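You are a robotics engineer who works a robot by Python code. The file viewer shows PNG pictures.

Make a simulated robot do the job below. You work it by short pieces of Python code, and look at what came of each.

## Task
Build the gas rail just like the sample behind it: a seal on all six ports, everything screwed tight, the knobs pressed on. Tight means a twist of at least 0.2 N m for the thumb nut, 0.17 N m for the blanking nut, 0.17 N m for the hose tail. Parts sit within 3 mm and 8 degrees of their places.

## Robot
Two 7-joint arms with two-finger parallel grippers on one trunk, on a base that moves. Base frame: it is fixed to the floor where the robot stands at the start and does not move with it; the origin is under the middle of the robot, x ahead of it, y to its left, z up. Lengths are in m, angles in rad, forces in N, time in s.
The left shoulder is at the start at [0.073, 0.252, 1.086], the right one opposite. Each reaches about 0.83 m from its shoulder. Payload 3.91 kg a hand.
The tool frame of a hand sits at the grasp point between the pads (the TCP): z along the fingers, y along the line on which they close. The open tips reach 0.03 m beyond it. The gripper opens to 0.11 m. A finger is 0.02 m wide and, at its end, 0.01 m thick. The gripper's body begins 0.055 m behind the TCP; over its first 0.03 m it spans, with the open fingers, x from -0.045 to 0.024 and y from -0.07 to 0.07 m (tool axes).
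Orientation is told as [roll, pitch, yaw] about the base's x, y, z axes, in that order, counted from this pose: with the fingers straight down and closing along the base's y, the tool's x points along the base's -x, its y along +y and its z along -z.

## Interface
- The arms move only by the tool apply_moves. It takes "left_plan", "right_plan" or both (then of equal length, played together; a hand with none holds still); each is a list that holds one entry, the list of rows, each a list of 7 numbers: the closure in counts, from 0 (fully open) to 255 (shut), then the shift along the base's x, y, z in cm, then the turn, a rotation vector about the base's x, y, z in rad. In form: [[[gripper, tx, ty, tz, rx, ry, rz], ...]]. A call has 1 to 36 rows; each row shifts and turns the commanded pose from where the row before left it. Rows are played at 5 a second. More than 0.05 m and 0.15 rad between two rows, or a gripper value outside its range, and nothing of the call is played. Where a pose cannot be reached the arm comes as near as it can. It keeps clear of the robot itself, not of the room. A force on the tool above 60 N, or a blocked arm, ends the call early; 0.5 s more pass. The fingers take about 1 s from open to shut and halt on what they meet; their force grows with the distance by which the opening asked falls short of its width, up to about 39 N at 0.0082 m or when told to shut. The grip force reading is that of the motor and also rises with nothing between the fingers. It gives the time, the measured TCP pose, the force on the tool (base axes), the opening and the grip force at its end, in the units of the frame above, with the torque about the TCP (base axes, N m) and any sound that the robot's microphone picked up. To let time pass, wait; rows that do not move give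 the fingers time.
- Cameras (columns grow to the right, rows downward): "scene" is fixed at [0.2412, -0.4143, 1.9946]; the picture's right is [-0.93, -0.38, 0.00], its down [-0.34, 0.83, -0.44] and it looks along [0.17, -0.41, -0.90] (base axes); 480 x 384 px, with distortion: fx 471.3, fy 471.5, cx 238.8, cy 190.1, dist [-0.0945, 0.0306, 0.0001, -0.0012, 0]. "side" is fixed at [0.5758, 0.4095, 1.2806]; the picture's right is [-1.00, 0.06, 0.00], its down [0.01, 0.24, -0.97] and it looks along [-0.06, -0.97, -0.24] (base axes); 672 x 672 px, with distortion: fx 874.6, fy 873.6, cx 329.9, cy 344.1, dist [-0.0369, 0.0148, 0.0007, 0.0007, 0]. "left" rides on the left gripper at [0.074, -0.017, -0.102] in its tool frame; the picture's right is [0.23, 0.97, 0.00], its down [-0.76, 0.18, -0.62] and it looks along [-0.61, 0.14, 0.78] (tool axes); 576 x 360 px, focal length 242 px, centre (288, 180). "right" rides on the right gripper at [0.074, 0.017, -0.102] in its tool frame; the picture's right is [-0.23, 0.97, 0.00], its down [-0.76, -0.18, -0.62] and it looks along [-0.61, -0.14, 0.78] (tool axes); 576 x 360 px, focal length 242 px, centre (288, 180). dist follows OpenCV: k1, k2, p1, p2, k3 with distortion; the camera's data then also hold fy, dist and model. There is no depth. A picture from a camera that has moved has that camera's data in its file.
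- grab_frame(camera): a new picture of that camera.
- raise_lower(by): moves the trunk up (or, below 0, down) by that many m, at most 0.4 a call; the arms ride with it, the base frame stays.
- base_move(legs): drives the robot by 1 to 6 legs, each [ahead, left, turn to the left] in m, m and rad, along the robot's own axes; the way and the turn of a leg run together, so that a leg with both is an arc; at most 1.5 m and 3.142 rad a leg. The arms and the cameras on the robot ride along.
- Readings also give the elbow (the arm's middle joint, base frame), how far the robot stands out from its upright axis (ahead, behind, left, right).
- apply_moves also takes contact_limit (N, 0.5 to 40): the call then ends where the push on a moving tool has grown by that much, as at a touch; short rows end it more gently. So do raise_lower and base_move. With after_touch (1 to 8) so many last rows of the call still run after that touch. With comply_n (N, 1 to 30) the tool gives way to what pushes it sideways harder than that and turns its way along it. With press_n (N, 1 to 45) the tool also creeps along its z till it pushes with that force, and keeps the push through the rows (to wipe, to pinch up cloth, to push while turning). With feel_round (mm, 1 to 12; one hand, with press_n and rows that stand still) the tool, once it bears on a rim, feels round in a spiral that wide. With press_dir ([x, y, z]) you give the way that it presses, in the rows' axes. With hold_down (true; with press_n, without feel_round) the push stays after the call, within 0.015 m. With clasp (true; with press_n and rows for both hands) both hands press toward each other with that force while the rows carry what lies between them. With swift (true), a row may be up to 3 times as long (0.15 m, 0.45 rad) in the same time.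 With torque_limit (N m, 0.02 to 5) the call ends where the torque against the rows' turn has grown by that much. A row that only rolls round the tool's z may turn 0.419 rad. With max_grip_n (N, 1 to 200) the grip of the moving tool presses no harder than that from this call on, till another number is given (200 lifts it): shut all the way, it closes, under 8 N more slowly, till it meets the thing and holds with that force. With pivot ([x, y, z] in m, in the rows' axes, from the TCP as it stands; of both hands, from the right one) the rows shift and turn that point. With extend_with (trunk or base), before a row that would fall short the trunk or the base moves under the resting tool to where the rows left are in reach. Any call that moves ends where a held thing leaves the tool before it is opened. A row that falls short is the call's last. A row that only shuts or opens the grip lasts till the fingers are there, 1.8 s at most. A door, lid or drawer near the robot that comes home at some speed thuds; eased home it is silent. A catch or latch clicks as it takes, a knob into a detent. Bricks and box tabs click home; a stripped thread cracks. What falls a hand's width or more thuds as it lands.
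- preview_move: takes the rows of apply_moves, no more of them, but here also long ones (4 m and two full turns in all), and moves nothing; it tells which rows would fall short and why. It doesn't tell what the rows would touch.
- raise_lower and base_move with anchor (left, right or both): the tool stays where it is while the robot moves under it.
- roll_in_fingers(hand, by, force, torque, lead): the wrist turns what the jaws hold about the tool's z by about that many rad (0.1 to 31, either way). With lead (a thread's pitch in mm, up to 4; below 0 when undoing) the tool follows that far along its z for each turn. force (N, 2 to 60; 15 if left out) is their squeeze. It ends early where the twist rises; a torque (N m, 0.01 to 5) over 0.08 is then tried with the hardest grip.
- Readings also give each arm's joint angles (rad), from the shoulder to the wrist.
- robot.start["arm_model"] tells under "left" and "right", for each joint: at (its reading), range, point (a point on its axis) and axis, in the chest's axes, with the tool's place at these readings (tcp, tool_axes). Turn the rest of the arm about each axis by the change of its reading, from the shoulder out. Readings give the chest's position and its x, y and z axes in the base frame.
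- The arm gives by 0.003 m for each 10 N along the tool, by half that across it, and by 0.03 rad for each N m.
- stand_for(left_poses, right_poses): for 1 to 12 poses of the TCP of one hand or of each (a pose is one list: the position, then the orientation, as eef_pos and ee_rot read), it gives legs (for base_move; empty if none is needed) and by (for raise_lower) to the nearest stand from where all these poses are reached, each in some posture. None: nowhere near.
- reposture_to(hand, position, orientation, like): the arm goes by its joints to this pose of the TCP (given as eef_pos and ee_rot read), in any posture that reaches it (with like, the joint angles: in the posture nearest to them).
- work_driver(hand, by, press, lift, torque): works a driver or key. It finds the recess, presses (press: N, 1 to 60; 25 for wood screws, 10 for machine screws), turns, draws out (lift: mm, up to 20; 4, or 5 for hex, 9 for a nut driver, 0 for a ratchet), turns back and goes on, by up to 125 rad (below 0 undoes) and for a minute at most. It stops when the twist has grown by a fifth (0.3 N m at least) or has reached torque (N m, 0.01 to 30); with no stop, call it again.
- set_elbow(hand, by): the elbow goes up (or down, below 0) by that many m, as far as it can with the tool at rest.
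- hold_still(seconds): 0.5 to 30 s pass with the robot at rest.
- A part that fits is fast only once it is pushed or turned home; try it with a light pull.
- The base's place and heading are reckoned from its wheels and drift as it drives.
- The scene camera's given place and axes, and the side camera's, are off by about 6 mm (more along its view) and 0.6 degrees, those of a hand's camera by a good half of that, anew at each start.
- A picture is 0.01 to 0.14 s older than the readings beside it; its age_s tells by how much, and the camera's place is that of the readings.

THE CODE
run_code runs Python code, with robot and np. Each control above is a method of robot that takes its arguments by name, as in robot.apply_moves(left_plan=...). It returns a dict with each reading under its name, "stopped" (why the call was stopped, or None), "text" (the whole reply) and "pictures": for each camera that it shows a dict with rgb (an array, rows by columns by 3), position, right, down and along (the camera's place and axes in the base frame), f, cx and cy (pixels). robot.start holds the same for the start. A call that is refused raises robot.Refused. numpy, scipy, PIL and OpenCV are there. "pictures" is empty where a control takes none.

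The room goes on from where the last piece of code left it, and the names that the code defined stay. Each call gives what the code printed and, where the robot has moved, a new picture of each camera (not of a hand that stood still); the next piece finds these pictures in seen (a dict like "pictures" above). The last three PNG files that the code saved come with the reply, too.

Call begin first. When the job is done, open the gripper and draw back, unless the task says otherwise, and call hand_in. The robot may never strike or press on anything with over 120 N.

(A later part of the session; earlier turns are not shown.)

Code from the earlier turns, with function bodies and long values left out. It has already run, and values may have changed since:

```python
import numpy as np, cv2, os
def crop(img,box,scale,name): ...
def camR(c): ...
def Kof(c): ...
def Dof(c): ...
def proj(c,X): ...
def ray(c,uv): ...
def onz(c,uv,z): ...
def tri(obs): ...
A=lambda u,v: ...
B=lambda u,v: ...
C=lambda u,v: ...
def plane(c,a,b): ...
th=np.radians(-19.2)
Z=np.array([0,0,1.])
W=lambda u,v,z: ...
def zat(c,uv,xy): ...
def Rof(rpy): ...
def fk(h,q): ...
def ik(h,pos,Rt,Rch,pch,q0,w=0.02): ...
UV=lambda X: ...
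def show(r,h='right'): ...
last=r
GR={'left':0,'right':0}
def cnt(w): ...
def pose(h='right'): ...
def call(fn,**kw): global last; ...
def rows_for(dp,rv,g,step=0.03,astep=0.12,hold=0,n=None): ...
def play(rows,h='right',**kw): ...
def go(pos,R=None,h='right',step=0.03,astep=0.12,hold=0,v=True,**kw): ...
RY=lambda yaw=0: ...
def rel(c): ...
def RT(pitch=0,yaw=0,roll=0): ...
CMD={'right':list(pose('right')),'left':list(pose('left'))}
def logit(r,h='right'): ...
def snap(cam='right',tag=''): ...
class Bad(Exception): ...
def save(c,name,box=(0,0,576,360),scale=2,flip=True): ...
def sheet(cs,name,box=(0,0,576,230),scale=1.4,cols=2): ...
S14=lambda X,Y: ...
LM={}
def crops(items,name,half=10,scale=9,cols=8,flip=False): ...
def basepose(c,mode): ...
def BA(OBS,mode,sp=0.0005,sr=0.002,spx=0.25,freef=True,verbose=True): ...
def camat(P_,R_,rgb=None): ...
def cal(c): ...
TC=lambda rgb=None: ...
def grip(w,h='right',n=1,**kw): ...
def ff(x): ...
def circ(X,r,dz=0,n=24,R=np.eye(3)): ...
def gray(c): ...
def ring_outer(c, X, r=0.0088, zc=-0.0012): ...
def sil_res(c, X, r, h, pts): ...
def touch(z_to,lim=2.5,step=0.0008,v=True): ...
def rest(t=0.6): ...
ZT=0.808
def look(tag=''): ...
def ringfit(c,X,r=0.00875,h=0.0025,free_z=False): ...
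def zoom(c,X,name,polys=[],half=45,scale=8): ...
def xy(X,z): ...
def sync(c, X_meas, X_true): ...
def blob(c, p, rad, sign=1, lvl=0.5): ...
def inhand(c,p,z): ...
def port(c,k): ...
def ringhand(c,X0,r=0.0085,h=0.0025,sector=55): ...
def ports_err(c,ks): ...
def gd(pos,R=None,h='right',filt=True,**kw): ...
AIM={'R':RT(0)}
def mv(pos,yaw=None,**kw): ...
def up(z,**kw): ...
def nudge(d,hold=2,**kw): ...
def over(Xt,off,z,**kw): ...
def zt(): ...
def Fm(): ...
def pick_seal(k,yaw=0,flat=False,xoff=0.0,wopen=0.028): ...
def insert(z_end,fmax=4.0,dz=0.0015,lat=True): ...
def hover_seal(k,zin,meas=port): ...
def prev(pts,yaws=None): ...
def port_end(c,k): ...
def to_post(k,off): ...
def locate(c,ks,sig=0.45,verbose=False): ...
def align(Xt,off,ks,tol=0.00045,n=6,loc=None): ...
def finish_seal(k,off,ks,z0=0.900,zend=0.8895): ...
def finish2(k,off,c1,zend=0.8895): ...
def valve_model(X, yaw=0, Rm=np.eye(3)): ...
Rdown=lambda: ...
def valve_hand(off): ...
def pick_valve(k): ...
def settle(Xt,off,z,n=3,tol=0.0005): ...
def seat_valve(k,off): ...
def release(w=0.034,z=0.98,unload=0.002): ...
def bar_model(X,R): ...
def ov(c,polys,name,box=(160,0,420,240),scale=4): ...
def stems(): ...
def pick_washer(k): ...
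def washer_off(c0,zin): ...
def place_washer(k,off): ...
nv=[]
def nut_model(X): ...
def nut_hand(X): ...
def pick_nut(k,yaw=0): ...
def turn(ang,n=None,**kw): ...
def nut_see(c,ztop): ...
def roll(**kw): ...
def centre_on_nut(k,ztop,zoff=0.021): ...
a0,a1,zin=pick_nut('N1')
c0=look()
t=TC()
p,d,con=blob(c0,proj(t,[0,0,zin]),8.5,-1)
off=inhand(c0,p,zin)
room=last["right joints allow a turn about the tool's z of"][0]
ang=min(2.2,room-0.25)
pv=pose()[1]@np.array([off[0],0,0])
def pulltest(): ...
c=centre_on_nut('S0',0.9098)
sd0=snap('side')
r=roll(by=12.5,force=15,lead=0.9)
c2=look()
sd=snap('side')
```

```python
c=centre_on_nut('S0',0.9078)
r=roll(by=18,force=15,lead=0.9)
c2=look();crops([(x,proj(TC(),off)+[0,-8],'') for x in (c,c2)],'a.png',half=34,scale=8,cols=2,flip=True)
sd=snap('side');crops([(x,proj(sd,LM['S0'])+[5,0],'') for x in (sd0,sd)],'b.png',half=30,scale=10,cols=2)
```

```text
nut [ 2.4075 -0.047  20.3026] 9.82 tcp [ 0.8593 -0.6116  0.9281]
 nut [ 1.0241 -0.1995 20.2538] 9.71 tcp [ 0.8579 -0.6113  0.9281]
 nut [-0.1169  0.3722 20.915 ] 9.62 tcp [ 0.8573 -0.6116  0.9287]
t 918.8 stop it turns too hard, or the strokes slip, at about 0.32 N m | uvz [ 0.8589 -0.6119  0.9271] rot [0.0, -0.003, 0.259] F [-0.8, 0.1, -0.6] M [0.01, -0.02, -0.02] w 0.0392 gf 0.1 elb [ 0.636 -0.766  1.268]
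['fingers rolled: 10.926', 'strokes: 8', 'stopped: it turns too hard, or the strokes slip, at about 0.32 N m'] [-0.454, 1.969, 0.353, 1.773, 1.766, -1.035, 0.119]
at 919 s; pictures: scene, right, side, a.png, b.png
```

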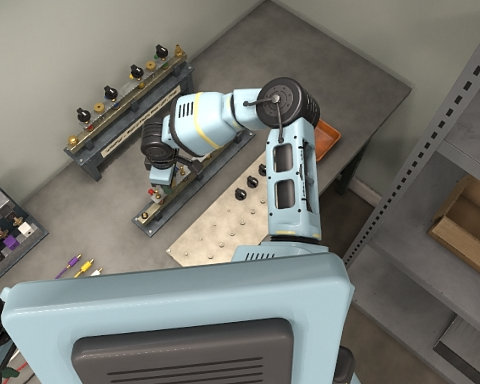

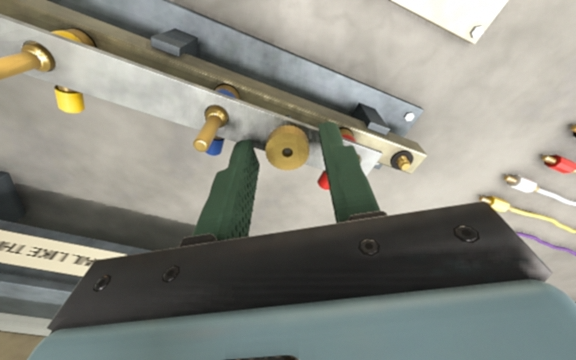

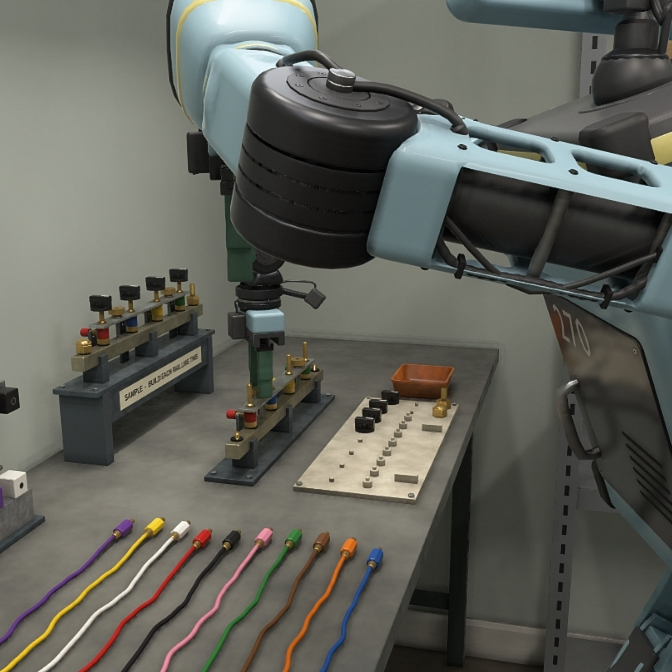

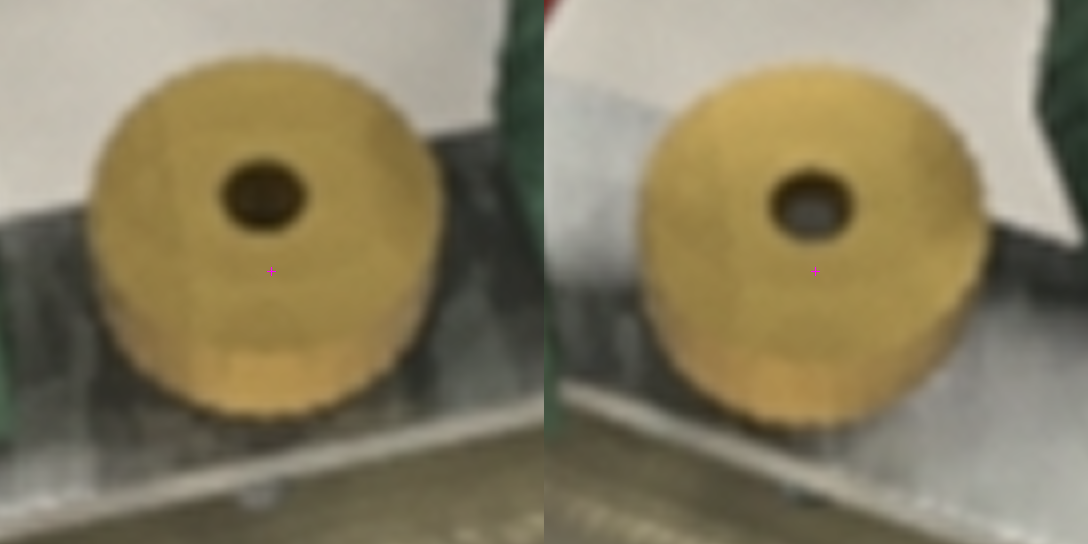

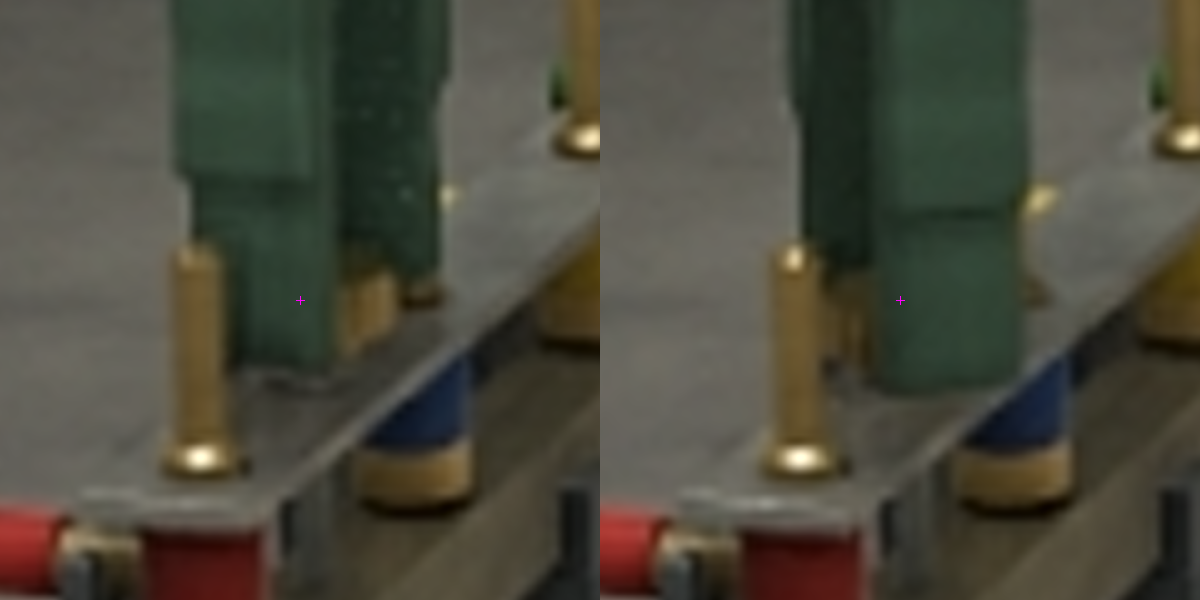

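```python
def twist_check(n=6,da=0.03,stop=0.30,force=15):
    grip(0.0,max_grip_n=force,n=3);y0=last['right_ee_rot'][2];out=[]
    for k in range(n):
        r=play([[GR['right'],0,0,0,0,0,-da]]+[[GR['right'],0,0,0,0,0,0]]*2)
        Ms=[r['right_moment'][2]]+[call('hold_still',seconds=0.5)['right_moment'][2] for _ in range(2)]
        ex=[l for l in r['text'].split('\n') if not l.startswith(('left','right','clock','trunk','robot','stands','chest'))]
        print('  turned',round(y0-last['right_ee_rot'][2],3),'Mz',Ms,'F',Fm().round(1),ex);out.append(np.mean(Ms))
        if np.mean(Ms)>stop:break
    return out
def let_go(w,z=0.985):
    grip(w,n=2);CMD['right']=list(pose());AIM['R']=RT(0,last['right_ee_rot'][2]-th)
    nudge(Z*0.02,step=0.005,hold=0);up(z)
c=centre_on_nut('S0',0.906);twist_check();let_go(0.038)
mv(xy(LM['S1'],0.985),0);mv(xy(LM['S1'],0.95),0,hold=2)
c=centre_on_nut('S1',0.906);twist_check();let_go(0.038);print(last['right_joint angles'])
```

```text
nut [ 1.0105  0.3499 20.8376] 9.68 tcp [ 0.859  -0.6116  0.9268]
 nut [-0.0102 -0.5073 21.3395] 9.5 tcp [ 0.8578 -0.6117  0.9273]
 nut [ 0.2912  1.0686 20.8155] 9.58 tcp [ 0.8581 -0.6125  0.9268]
t 924.0 stop None | uvz [ 0.8575 -0.6124  0.9266] rot [-0.003, -0.004, -0.334] F [0.2, -1.3, 0.0] M [0.03, -0.02, -0.02] w 0.0247 gf 13.9 elb [ 0.636 -0.761  1.274]
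  turned 0.031 Mz [0.16, 0.06, 0.1] F [ 0.  -0.1  0.3] []
  turned 0.061 Mz [0.15, 0.1, 0.13] F [ 0.2 -0.4 -0.1] []
  turned 0.093 Mz [0.08, 0.05, 0.07] F [-0.  -3.5  0.6] []
  turned 0.116 Mz [0.09, 0.09, 0.06] F [ 0.2 -0.1  0.2] []
  turned 0.148 Mz [0.08, 0.05, 0.09] F [ 0.9 -2.4  0.3] []
  turned 0.183 Mz [0.06, 0.1, 0.07] F [-0.6 -2.5  0.6] []
t 935.2 stop None | uvz [ 0.8579 -0.6109  0.928 ] rot [0.001, -0.004, -0.516] F [1.1, 0.7, -0.6] M [0.01, 0.0, 0.0] w 0.0384 gf 0.1 elb [ 0.638 -0.761  1.28 ]
 nut [ 0.4192 -0.0898 20.1422] 9.69 tcp [ 0.8584 -0.7919  0.9261]
t 942.8 stop None | uvz [ 0.8588 -0.7928  0.9261] rot [-0.007, -0.002, -0.336] F [-0.6, -0.1, 0.8] M [-0.01, -0.05, 0.02] w 0.0253 gf 14.0 elb [ 0.55  -0.825  1.139]
  turned 0.026 Mz [0.1, 0.06, 0.11] F [ 0.2 -0.2  0.2] []
  turned 0.057 Mz [0.11, 0.07, 0.06] F [ 0.  -0.2  0. ] []
  turned 0.086 Mz [0.15, 0.06, 0.06] F [-0.3  0.   0.2] []
  turned 0.12 Mz [0.09, 0.07, 0.06] F [-0.2  0.4  0. ] []
  turned 0.148 Mz [0.1, 0.08, 0.04] F [ 0.3 -0.1  0. ] []
  turned 0.177 Mz [0.07, 0.06, 0.08] F [-0.2 -0.   0.1] []
t 953.8 stop None | uvz [ 0.8589 -0.7927  0.9262] rot [-0.005, -0.002, -0.513] F [0.1, -0.1, 0.0] M [-0.01, 0.01, 0.0] w 0.0382 gf 0.1 elb [ 0.552 -0.821  1.135]
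[0.168, 1.442, 0.302, 1.473, 1.436, -1.665, 0.38]
at 956 s; pictures: scene, right, side
```

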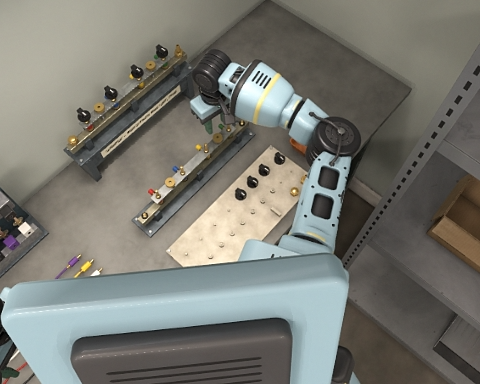

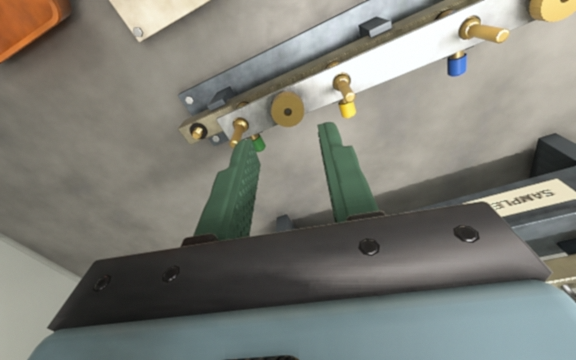

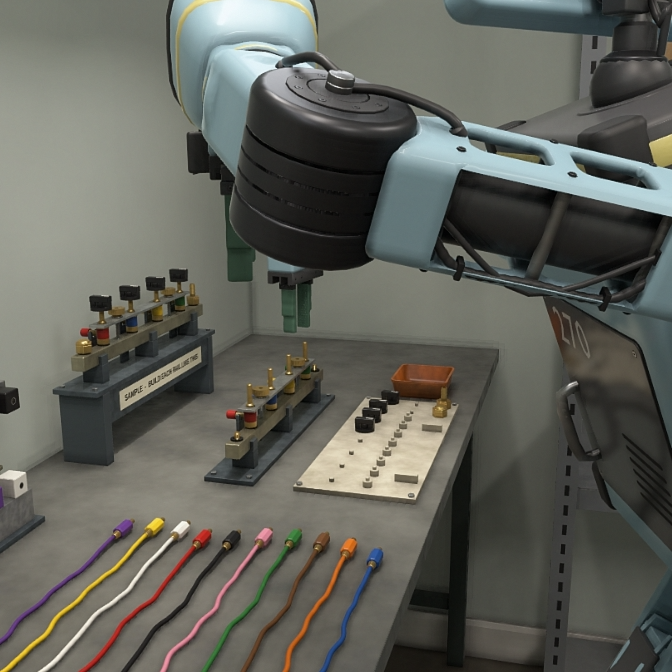

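```python
mv(xy(LM['S1'],0.95),0,hold=2)
c=centre_on_nut('S1',0.906)
r=roll(by=2.0,force=25,lead=0.9,torque=0.3)
c2=look();crops([(x,proj(TC(),off)+[0,-8],'') for x in (c,c2)],'a.png',half=34,scale=8,cols=2,flip=True)
```

```text
nut [ 0.7968 -0.3912 20.7512] 9.72 tcp [ 0.8591 -0.7914  0.9268]
 nut [ 0.3682  0.1189 21.176 ] 9.7 tcp [ 0.8582 -0.7916  0.9272]
t 967.4 stop None | uvz [ 0.8596 -0.7928  0.9271] rot [-0.003, 0.001, -2.339] F [0.3, 0.5, -0.2] M [0.01, 0.0, 0.02] w 0.0392 gf 0.1 elb [ 0.56  -0.794  1.059]
['fingers rolled: 2.007', 'strokes: 2'] [0.408, 1.126, 0.279, 1.443, 1.073, -1.813, 2.1]
at 967 s; pictures: scene, right, side, a.png
```

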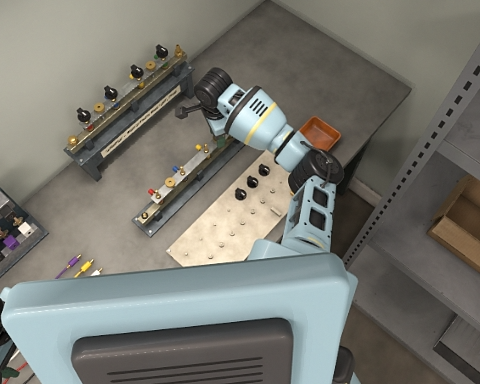

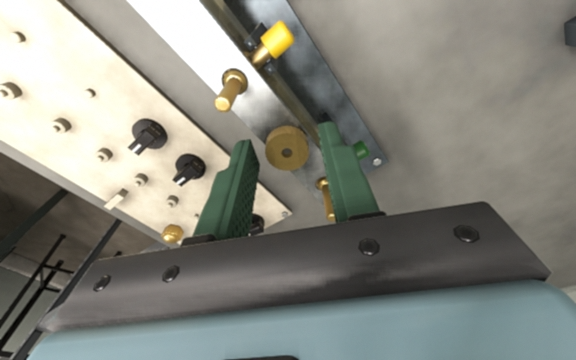

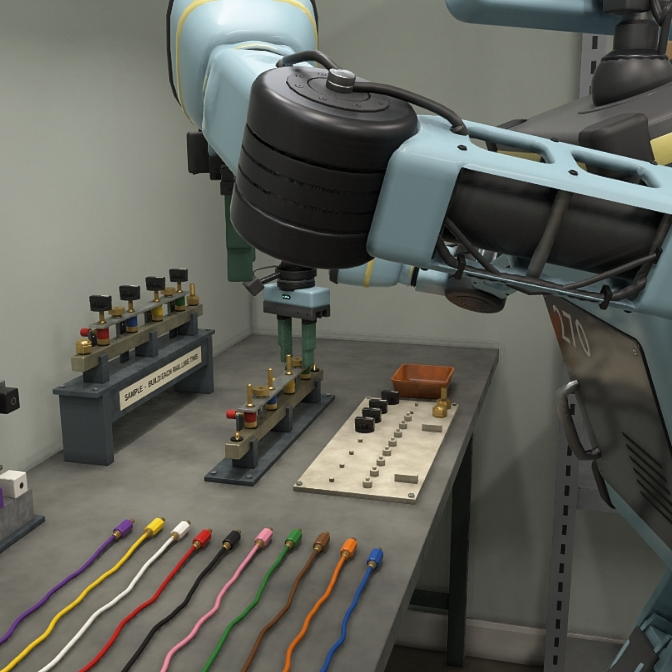

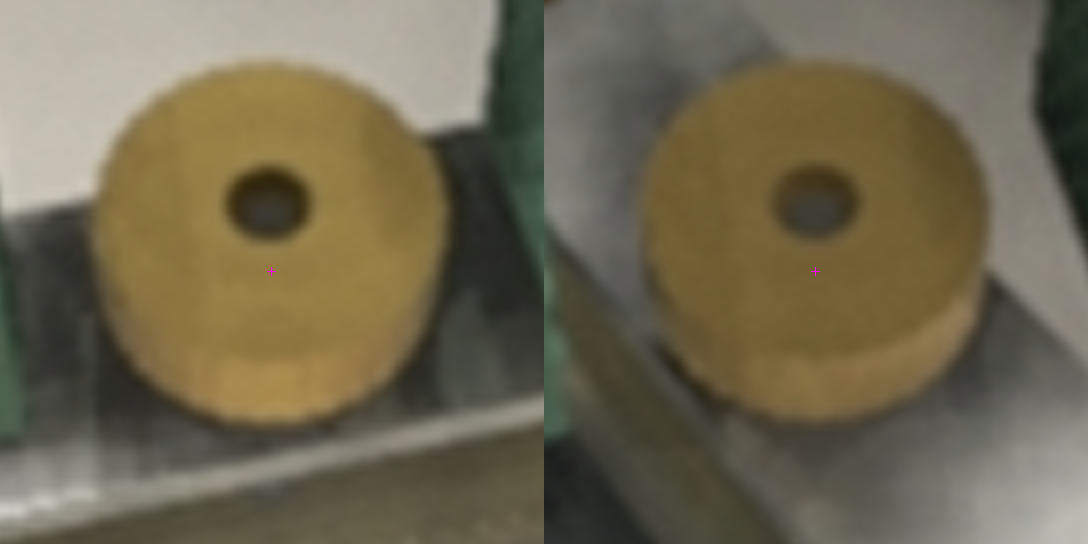

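```python
CMD['right']=list(pose());c=centre_on_nut('S1',0.906)
grip(0.0,max_grip_n=200,n=3);ca=look();y0=last['right_ee_rot'][2];print(last['right_moment'])
r=play([[GR['right'],0,0,0,0,0,-0.02]]*20,torque_limit=0.25);show(r);print('turned',y0-last['right_ee_rot'][2])
print([l for l in r['text'].split('\n') if not l.startswith(('left','right','clock','trunk','robot','stands','chest'))])
print([call('hold_still',seconds=0.5)['right_moment'][2] for _ in range(4)])
cb=look();crops([(x,proj(TC(),off)+[0,-8],'') for x in (ca,cb)],'a.png',half=30,scale=12,cols=2,flip=True)
```

```text
nut [ 0.336  -1.7373 21.2296] 9.66 tcp [ 0.8584 -0.7904  0.9272]
 nut [ 0.3958 -0.2096 21.063 ] 9.71 tcp [ 0.8579 -0.7919  0.9271]
t 973.1 stop None | uvz [ 0.857  -0.7921  0.9273] rot [-0.002, -0.003, -0.338] F [0.2, -1.3, 0.5] M [-0.04, 0.04, -0.03] w 0.0249 gf 38.7 elb [ 0.55  -0.817  1.11 ]
[-0.04, 0.04, -0.03]
t 979.4 stop stopped in row 19 (right hand): the torque grew by the amount asked; the commanded pose is now the measured one | uvz [ 0.8569 -0.7919  0.9272] rot [0.001, 0.001, -0.676] F [0.3, 0.3, 1.1] M [-0.04, 0.03, -0.12] w 0.0241 gf 38.4 elb [ 0.551 -0.817  1.108]
turned 0.338
['stopped in row 19 (right hand): the torque grew by the amount asked; the commanded pose is now the measured one']
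[-0.05, -0.09, -0.03, -0.03]
at 981 s; pictures: scene, right, side, a.png
```

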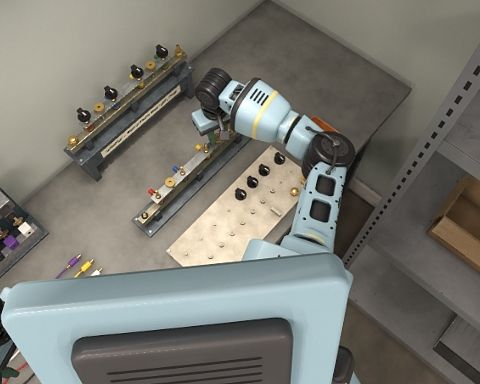

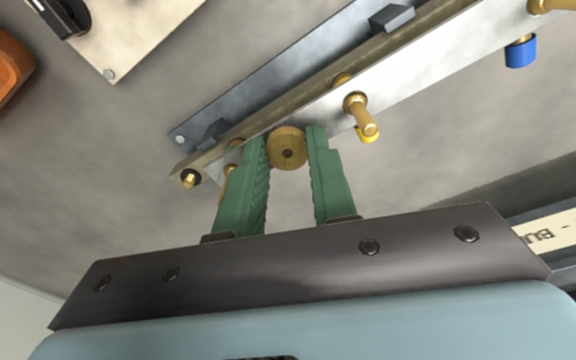

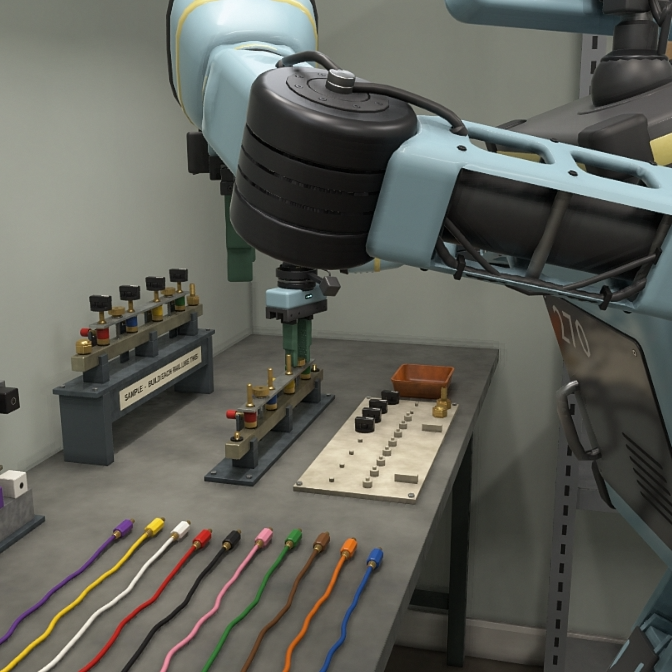

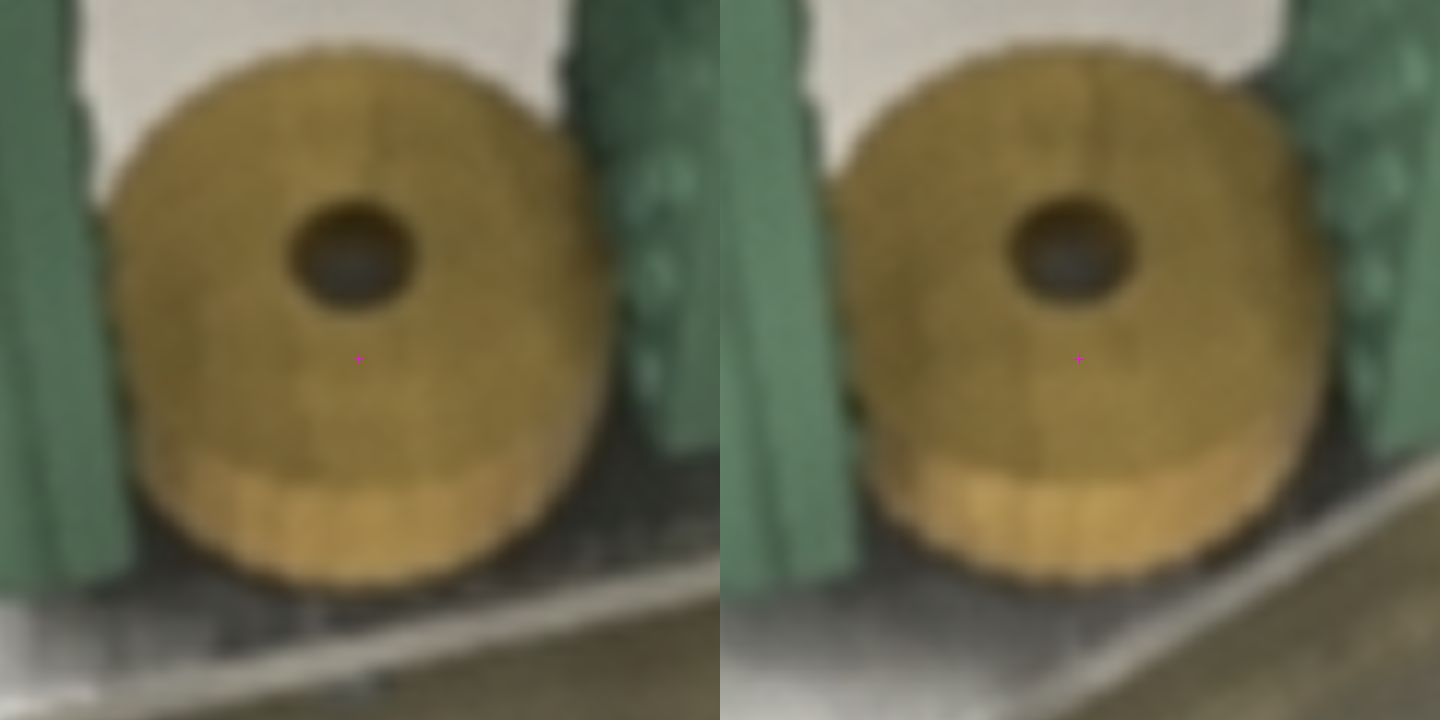

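```python
def twist_log(n=14,da=0.06,stop=0.42):
    y0=last['right_ee_rot'][2];out=[]
    for k in range(n):
        r=play([[GR['right'],0,0,0,0,0,-da]])
        ex=[l for l in r['text'].split('\n') if not l.startswith(('left','right','clock','trunk','robot','stands','chest'))]
        print('  turned',round((y0-last['right_ee_rot'][2])%(2*np.pi),3),'Mz',r['right_moment'][2],'w',r['right_grip_width'],'F',UV(np.array(r['right_force'])).round(1),ex);out.append(r['right_moment'][2])
        if r['right_moment'][2]>stop:break
    return out
twist_log(16)
```

```text
turned 0.051 Mz 0.29 w 0.0241 F [ 0.3 -0.1  0.4] []
  turned 0.115 Mz 0.28 w 0.0241 F [-0.   0.3 -0.1] []
  turned 0.169 Mz 0.3 w 0.0241 F [-0.   0.1  0.1] []
  turned 0.232 Mz 0.31 w 0.0241 F [-0.1 -0.8  0.3] []
  turned 0.293 Mz 0.37 w 0.0241 F [ 0.3  0.2 -0.3] []
  turned 0.348 Mz 0.32 w 0.0241 F [-0.8  0.9 -0.4] []
  turned 0.416 Mz 0.29 w 0.0241 F [-0.2  0.3 -0.3] []
  turned 0.474 Mz 0.34 w 0.0241 F [ 0.5 -0.9  0. ] []
  turned 0.528 Mz 0.37 w 0.0241 F [ 0.4 -0.7 -0.3] []
  turned 0.59 Mz 0.35 w 0.0241 F [ 0.7 -0.2 -0.1] []
  turned 0.655 Mz 0.31 w 0.0241 F [ 0.6  0.2 -0.2] []
  turned 0.712 Mz 0.32 w 0.0243 F [-2.7  1.4 -0.1] []
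  turned 0.77 Mz 0.44 w 0.0243 F [0.1 0.3 0.8] []
at 988 s; pictures: scene, right, side
```

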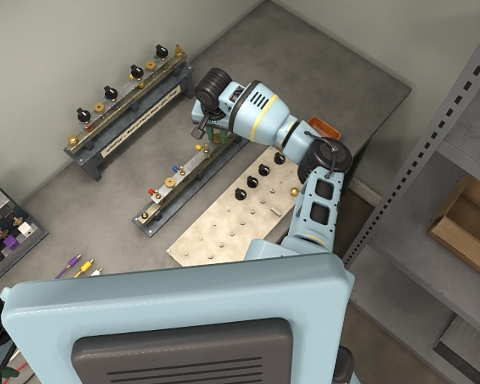

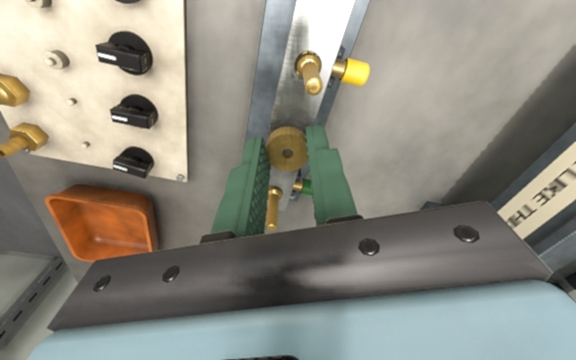

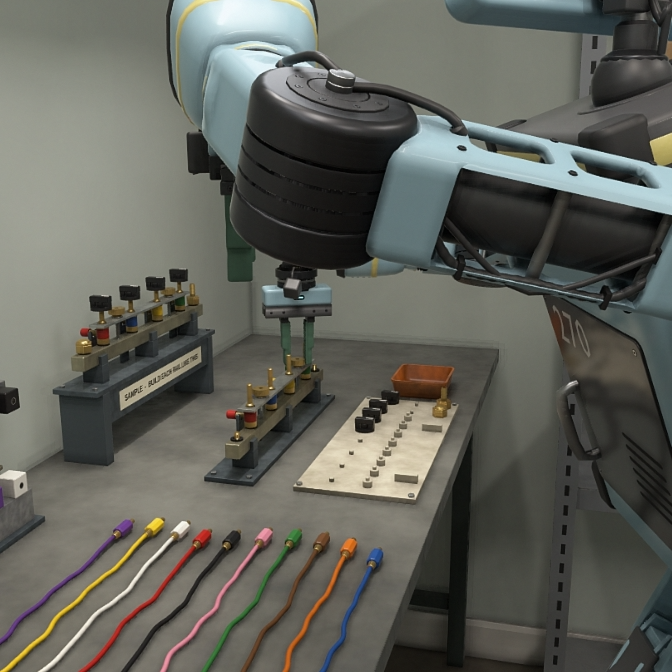

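```python
def twist_log(n=20,da=0.06,stop=0.42,good=0.29,ngood=4):
    y0=last['right_ee_rot'][2];out=[]
    for k in range(n):
        r=play([[GR['right'],0,0,0,0,0,-da]])
        ex=[l for l in r['text'].split('\n') if not l.startswith(('left','right','clock','trunk','robot','stands','chest'))]
        print('  turned',round((y0-last['right_ee_rot'][2])%(2*np.pi),3),'Mz',r['right_moment'][2],'w',r['right_grip_width'],'F',UV(np.array(r['right_force'])).round(1),ex);out.append(r['right_moment'][2])
        if r['right_moment'][2]>stop or (len(out)>=ngood and min(out[-ngood:])>=good) or ex:break
    return out
let_go(0.038)
mv(xy(LM['S0'],0.985),0);mv(xy(LM['S0'],0.95),0,hold=2);show(last);print(last['right_joint angles'])
c=centre_on_nut('S0',0.906)
grip(0.0,max_grip_n=200,n=3)
twist_log(22);let_go(0.038);mv(xy(LM['S0'],0.985),0,hold=2);show(last);print(last['right_joint angles'])
```

```text
t 988.7 stop None | uvz [ 0.8578 -0.7917  0.928 ] rot [0.002, 0.001, -1.456] F [-0.7, -0.3, 0.1] M [0.0, 0.02, 0.01] w 0.0381 gf 0.0 elb [ 0.55  -0.81   1.093]
t 994.5 stop None | uvz [ 0.8579 -0.6114  0.9493] rot [0.005, -0.002, -0.337] F [-0.8, 0.0, 0.7] M [0.0, 0.04, -0.02] w 0.0381 gf 0.1 elb [ 0.601 -0.783  1.093]
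[0.859, 1.223, -0.41, 1.791, 1.297, -1.738, 0.688]
 nut [ 0.5121  0.0139 20.1294] 9.73 tcp [ 0.8584 -0.6118  0.9261]
 nut [ 0.3801  0.2344 20.306 ] 9.71 tcp [ 0.8581 -0.6119  0.9263]
t 996.9 stop None | uvz [ 0.8583 -0.6118  0.9269] rot [-0.002, 0.006, -0.336] F [0.1, 0.1, 0.9] M [-0.02, 0.01, 0.0] w 0.0244 gf 39.2 elb [ 0.601 -0.78   1.085]
  turned 0.048 Mz 0.22 w 0.0244 F [-0.3 -0.4 -0.2] []
  turned 0.106 Mz 0.29 w 0.0244 F [ 0.7 -0.3  0.2] []
  turned 0.165 Mz 0.32 w 0.0244 F [0.  0.  0.4] []
  turned 0.238 Mz 0.11 w 0.0244 F [-0.1  0.2 -0.7] []
  turned 0.29 Mz 0.26 w 0.0244 F [-0.5  1.  -3.8] []
  turned 0.345 Mz 0.31 w 0.0244 F [-0.6  0.6 -2.9] []
  turned 0.413 Mz 0.25 w 0.0244 F [-1.9 -0.  -0.7] []
  turned 0.467 Mz 0.23 w 0.0244 F [-0.5  1.1 -0.7] []
  turned 0.532 Mz 0.24 w 0.0244 F [-1.1 -0.5 -0.1] []
  turned 0.587 Mz 0.37 w 0.0244 F [0.2 0.2 0. ] []
  turned 0.65 Mz 0.31 w 0.0244 F [ 0.  -0.1 -1.9] []
  turned 0.707 Mz 0.3 w 0.0244 F [ 0.6  0.2 -2.2] []
  turned 0.771 Mz 0.33 w 0.0245 F [-0.3  0.8 -2.5] []
t 1005.4 stop None | uvz [ 0.8582 -0.6105  0.9273] rot [0.001, 0.0, -1.113] F [0.8, -0.5, 0.3] M [0.01, 0.03, 0.02] w 0.0383 gf 0.0 elb [ 0.6   -0.775  1.078]
t 1009.7 stop None | uvz [ 0.8591 -0.6122  0.9836] rot [0.002, -0.001, -0.334] F [-0.1, 0.4, 0.1] M [0.0, 0.0, 0.01] w 0.0383 gf 0.1 elb [ 0.612 -0.781  1.108]
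[0.956, 1.241, -0.431, 1.798, 1.344, -1.81, 0.696]
at 1010 s; pictures: scene, right, side
```

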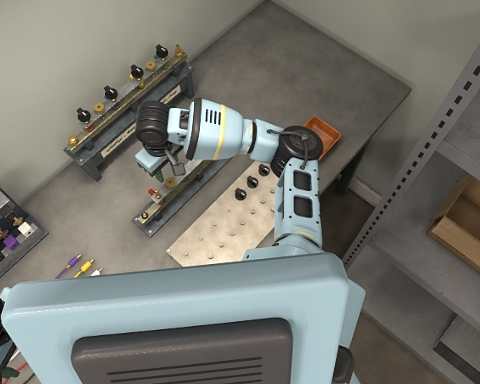

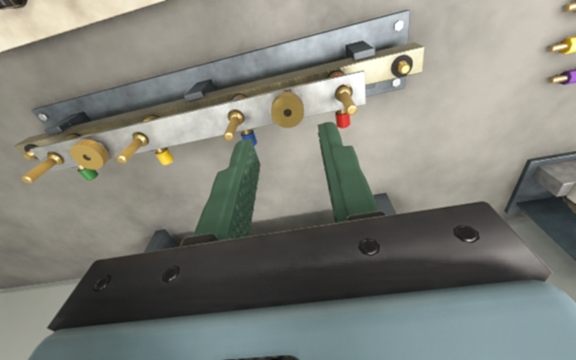

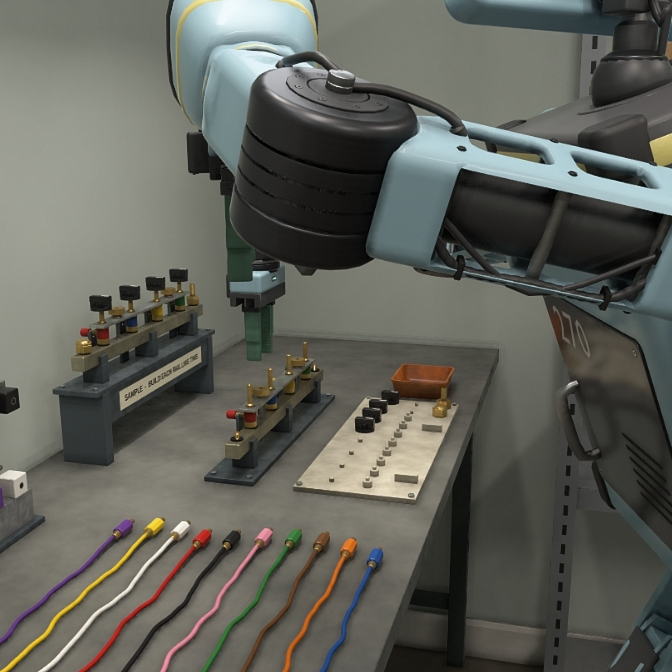

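```python
def unc(c,p,X,Y,half,scale): # flipped crop coords -> pixel
    n=2*half*scale;return np.array(p)-(np.array([X%n,Y%n])+.5-n/2)/scale
def hexv(X,af,ang,dz=0,m=6):
    r=af/2/np.cos(np.pi/6);a=th+ang+np.pi/6+np.arange(7)*np.pi/3   # ang: direction of a flat's normal from U
    P_=np.c_[r*np.cos(a),r*np.sin(a),np.full(7,dz)]
    return np.vstack([np.linspace(P_[i],P_[i+1],m,endpoint=False) for i in range(6)])+X
cB=proj(nv[2],LM['BN']-Z*.008);cB3=proj(nv[3],LM['BN']-Z*.008);cH=proj(nv[2],LM['HT']-Z*.02);cH3=proj(nv[3],LM['HT']-Z*.02)
for nm,c,p,pts,z in [('BN top',nv[2],cB,[(240,490),(152,570),(175,668),(352,615)],0.821),('BN foot',nv[2],cB,[(182,703),(278,730)],ZT),('BN top',nv[3],cB3,[(645,503),(733,520),(566,565)],0.821),('BN foot',nv[3],cB3,[(592,700),(686,723)],ZT),
   ('HT foot',nv[2],cH,[(955,728),(1052,753)],ZT),('HT foot',nv[3],cH3,[(1368,730),(1464,748)],ZT),('HT top',nv[3],cH3,[(1346,605),(1535,640),(1370,692)],0.820)]:
    print(nm,[UV(onz(c,unc(c,p,x,y,34,6),z))[:2].round(4) for x,y in pts])
```

```text
BN top [array([ 0.6344, -0.8429]), array([ 0.6272, -0.8309]), array([ 0.6156, -0.8319]), array([ 0.6166, -0.853 ])]
BN foot [array([ 0.6151, -0.8313]), array([ 0.6094, -0.8421])]
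BN top [array([ 0.6345, -0.8426]), array([ 0.6294, -0.8534]), array([ 0.6282, -0.8314])]
BN foot [array([ 0.6152, -0.8314]), array([ 0.6095, -0.8427])]
HT foot [array([ 0.615 , -0.8775]), array([ 0.6093, -0.8884])]
HT foot [array([ 0.6149, -0.8774]), array([ 0.6096, -0.889 ])]
HT top [array([ 0.6275, -0.8772]), array([ 0.617 , -0.8998]), array([ 0.615 , -0.8768])]
at 1010 s; pictures: none, as the robot has not moved
```

```python
LM['BN']=W(0.6221,-0.8424,0.821);LM['HT']=W(0.622,-0.8882,0.821)
def hex_hand(o,ang=0):
    # o: foot centre in tool frame
    r=0.011/np.cos(np.pi/6);a=ang+np.arange(7)*np.pi/3;out=[]
    for dz in(0,-0.013):
        P_=np.c_[r*np.cos(a),r*np.sin(a),np.full(7,dz)];out+= [np.linspace(P_[i],P_[i+1],5,endpoint=False) for i in range(6)]
    return np.vstack(out)+o
def pick_hex(k):
    X=LM[k];GR['right']=cnt(0.032)
    mv(W(0.74,-0.78,0.985),0);mv(xy(X,0.92));show(last);c=settle(X,np.zeros(3),0.885,n=2,tol=0.0008)
    ov(c,[hexv(xy(X,ZT),.022,np.pi/2),hexv(xy(X,0.821),.022,np.pi/2)],'b.png',box=(230,70,350,190),scale=7)
    c=settle(X,np.zeros(3),0.841,n=2,tol=0.0008);a0=look();print(Fm())
    grip(0.0,max_grip_n=20,n=3);a1=look();print(Fm());off=a1['R'].T@(xy(X,ZT)-a1['P'])
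    nudge(Z*0.014,step=0.003,hold=2);print(Fm());up(0.92);mv(W(0.74,-0.78,0.99));show(last)
    return a0,a1,off
a0,a1,off=pick_hex('BN');print(off*1000);off[1]=0
over(LM['P0'],off,0.99);over(LM['P0'],off,0.965,hold=2);c0=look();t=TC()
crops([(x,proj(t,off-[0,0,.008]),'',[proj(t,hex_hand(off))]) for x in (a0,a1,c0)],'a.png',half=32,scale=8,cols=3,flip=True)
```

```text
t 1013.1 stop None | uvz [ 0.6219 -0.8434  0.9202] rot [-0.008, -0.002, -0.333] F [-0.1, -0.3, -0.8] M [0.01, 0.03, 0.0] w 0.0324 gf 0.0 elb [ 0.425 -0.816  1.347]
  err [0.8237 0.1235] z 0.8845
  err [-0.8032 -0.1912] z 0.8851
  err [0.7018 0.4663] z 0.8408
  err [-0.2141 -0.5764] z 0.841
[-0.1361  0.4821 -0.37  ]
t 1019.1 stop None | uvz [ 0.6224 -0.8411  0.8416] rot [0.003, -0.002, -0.332] F [0.2, 0.1, 0.6] M [0.02, 0.03, -0.01] w 0.0217 gf 19.2 elb [ 0.468 -0.833  1.298]
[0.0821 0.0074 0.12  ]
[ 0.5906 -0.1755 -0.2   ]
t 1023.4 stop None | uvz [ 0.7417 -0.7805  0.9903] rot [0.003, 0.0, -0.333] F [0.6, -0.2, -0.9] M [-0.01, 0.03, -0.03] w 0.0217 gf 19.4 elb [ 0.473 -0.818  1.329]
[ 0.377  -0.8068 33.2089]
at 1027 s; pictures: scene, right, side, b.png, a.png
```

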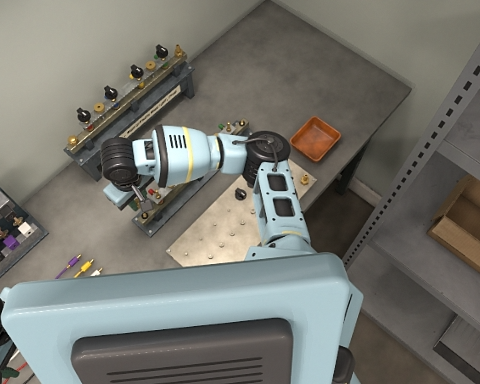

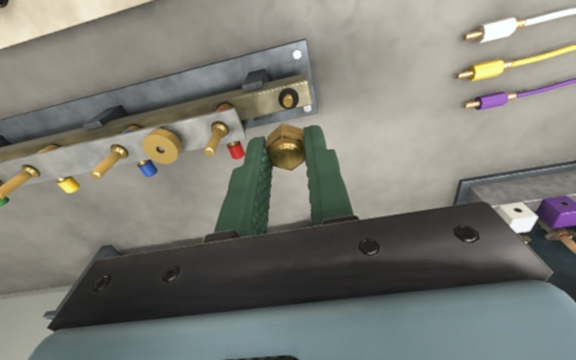

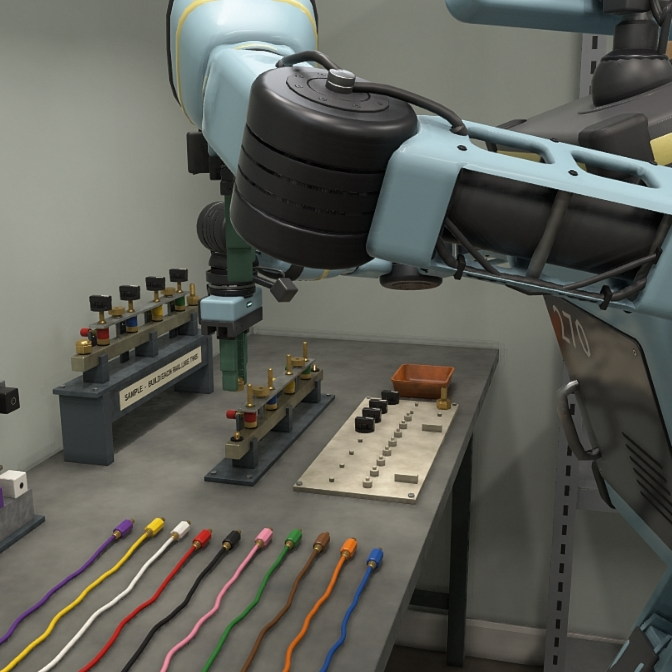

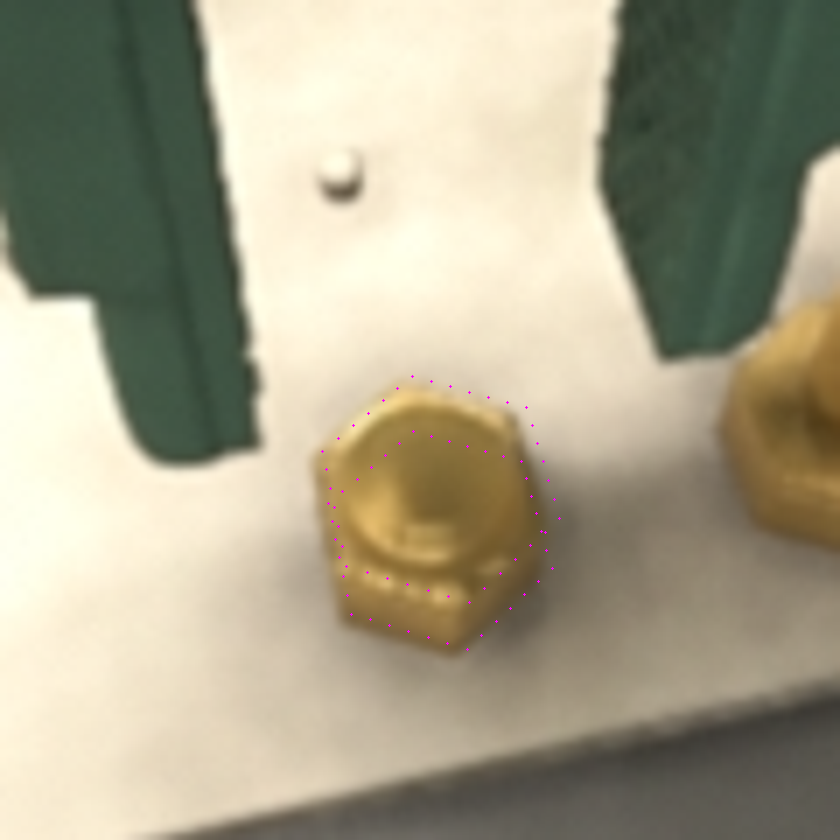

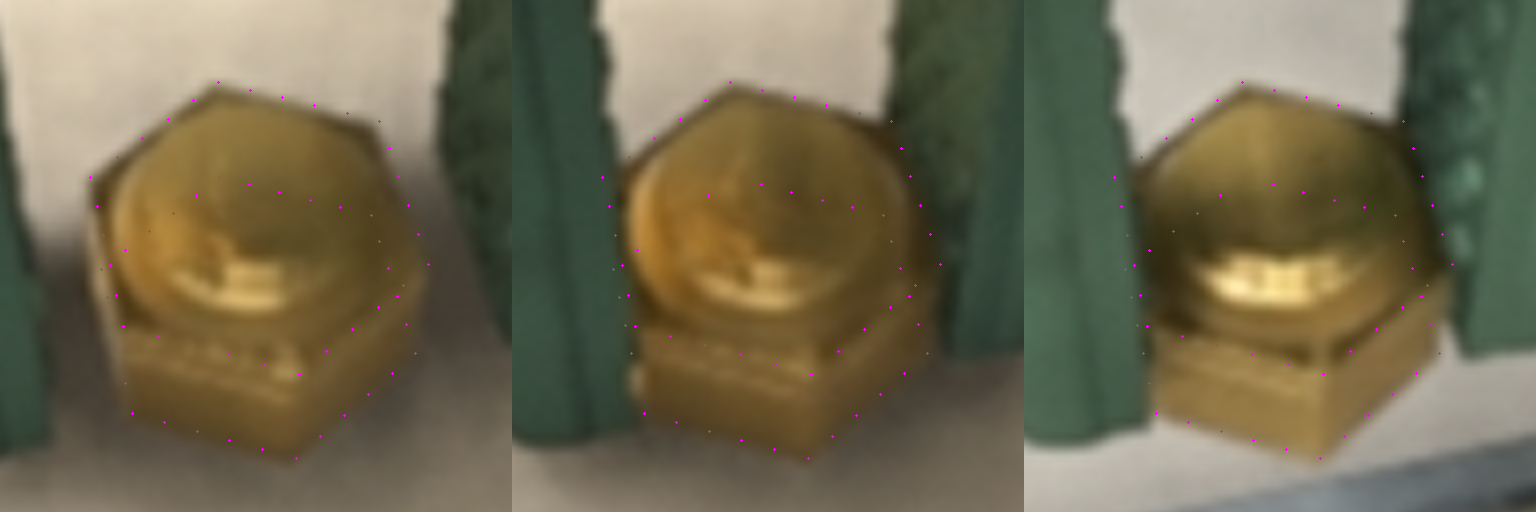

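```python
off[0]=0.0006
def seat_hex(k,off):
    over(LM[k],off,0.935,hold=2);c=look()
    c1=settle(LM[k],off,0.872+off[2],n=4,tol=0.0004)
    ok=insert(0.859+off[2],fmax=3.0,dz=0.001);c2=look();print('foot z',zt()-off[2],last['right_joint angles'])
    crops([(x,proj(TC(),off)+[0,-6],'',[proj(x,circ(xy(LM[k],0.868),.004,n=12)),proj(x,circ(xy(LM[k],0.86),.0087,n=20))]) for x in (c,c1,c2)],'a.png',half=34,scale=8,cols=3,flip=True)
    sd=snap('side');crops([(sd,proj(sd,LM[k])+[5,0],'')],'b.png',half=30,scale=10,cols=1)
seat_hex('P0',off)
```

```text
err [ 0.2062 -0.0666] z 0.9053
  z 0.9036 cmd 0.9043 F [ 0.2 -0.  -0.3]
  z 0.9021 cmd 0.9033 F [-0.1  0.1 -0.5]
  z 0.9021 cmd 0.9023 F [ 0.3 -0.2 -0.4]
  z 0.902 cmd 0.9013 F [-0.1  0.1 -0.7]
  z 0.9011 cmd 0.9003 F [-0.2  0.3 -0.2]
  z 0.8996 cmd 0.8993 F [-0.2  0.2 -0.5]
  z 0.8997 cmd 0.8983 F [-0.1  0.4 -0.7]
  z 0.8976 cmd 0.8973 F [-1.7  2.1 -0.5]
  z 0.8966 cmd 0.8963 F [-0.7  1.3  0.7]
  z 0.8966 cmd 0.8953 F [0.  0.5 2.5]
  z 0.8966 cmd 0.8943 F [-0.3  0.2  4.7]
foot z 0.8633910815163931 [1.136, 1.063, -0.845, 1.785, 1.222, -1.642, 0.909]
at 1039 s; pictures: scene, right, side, a.png, b.png
```

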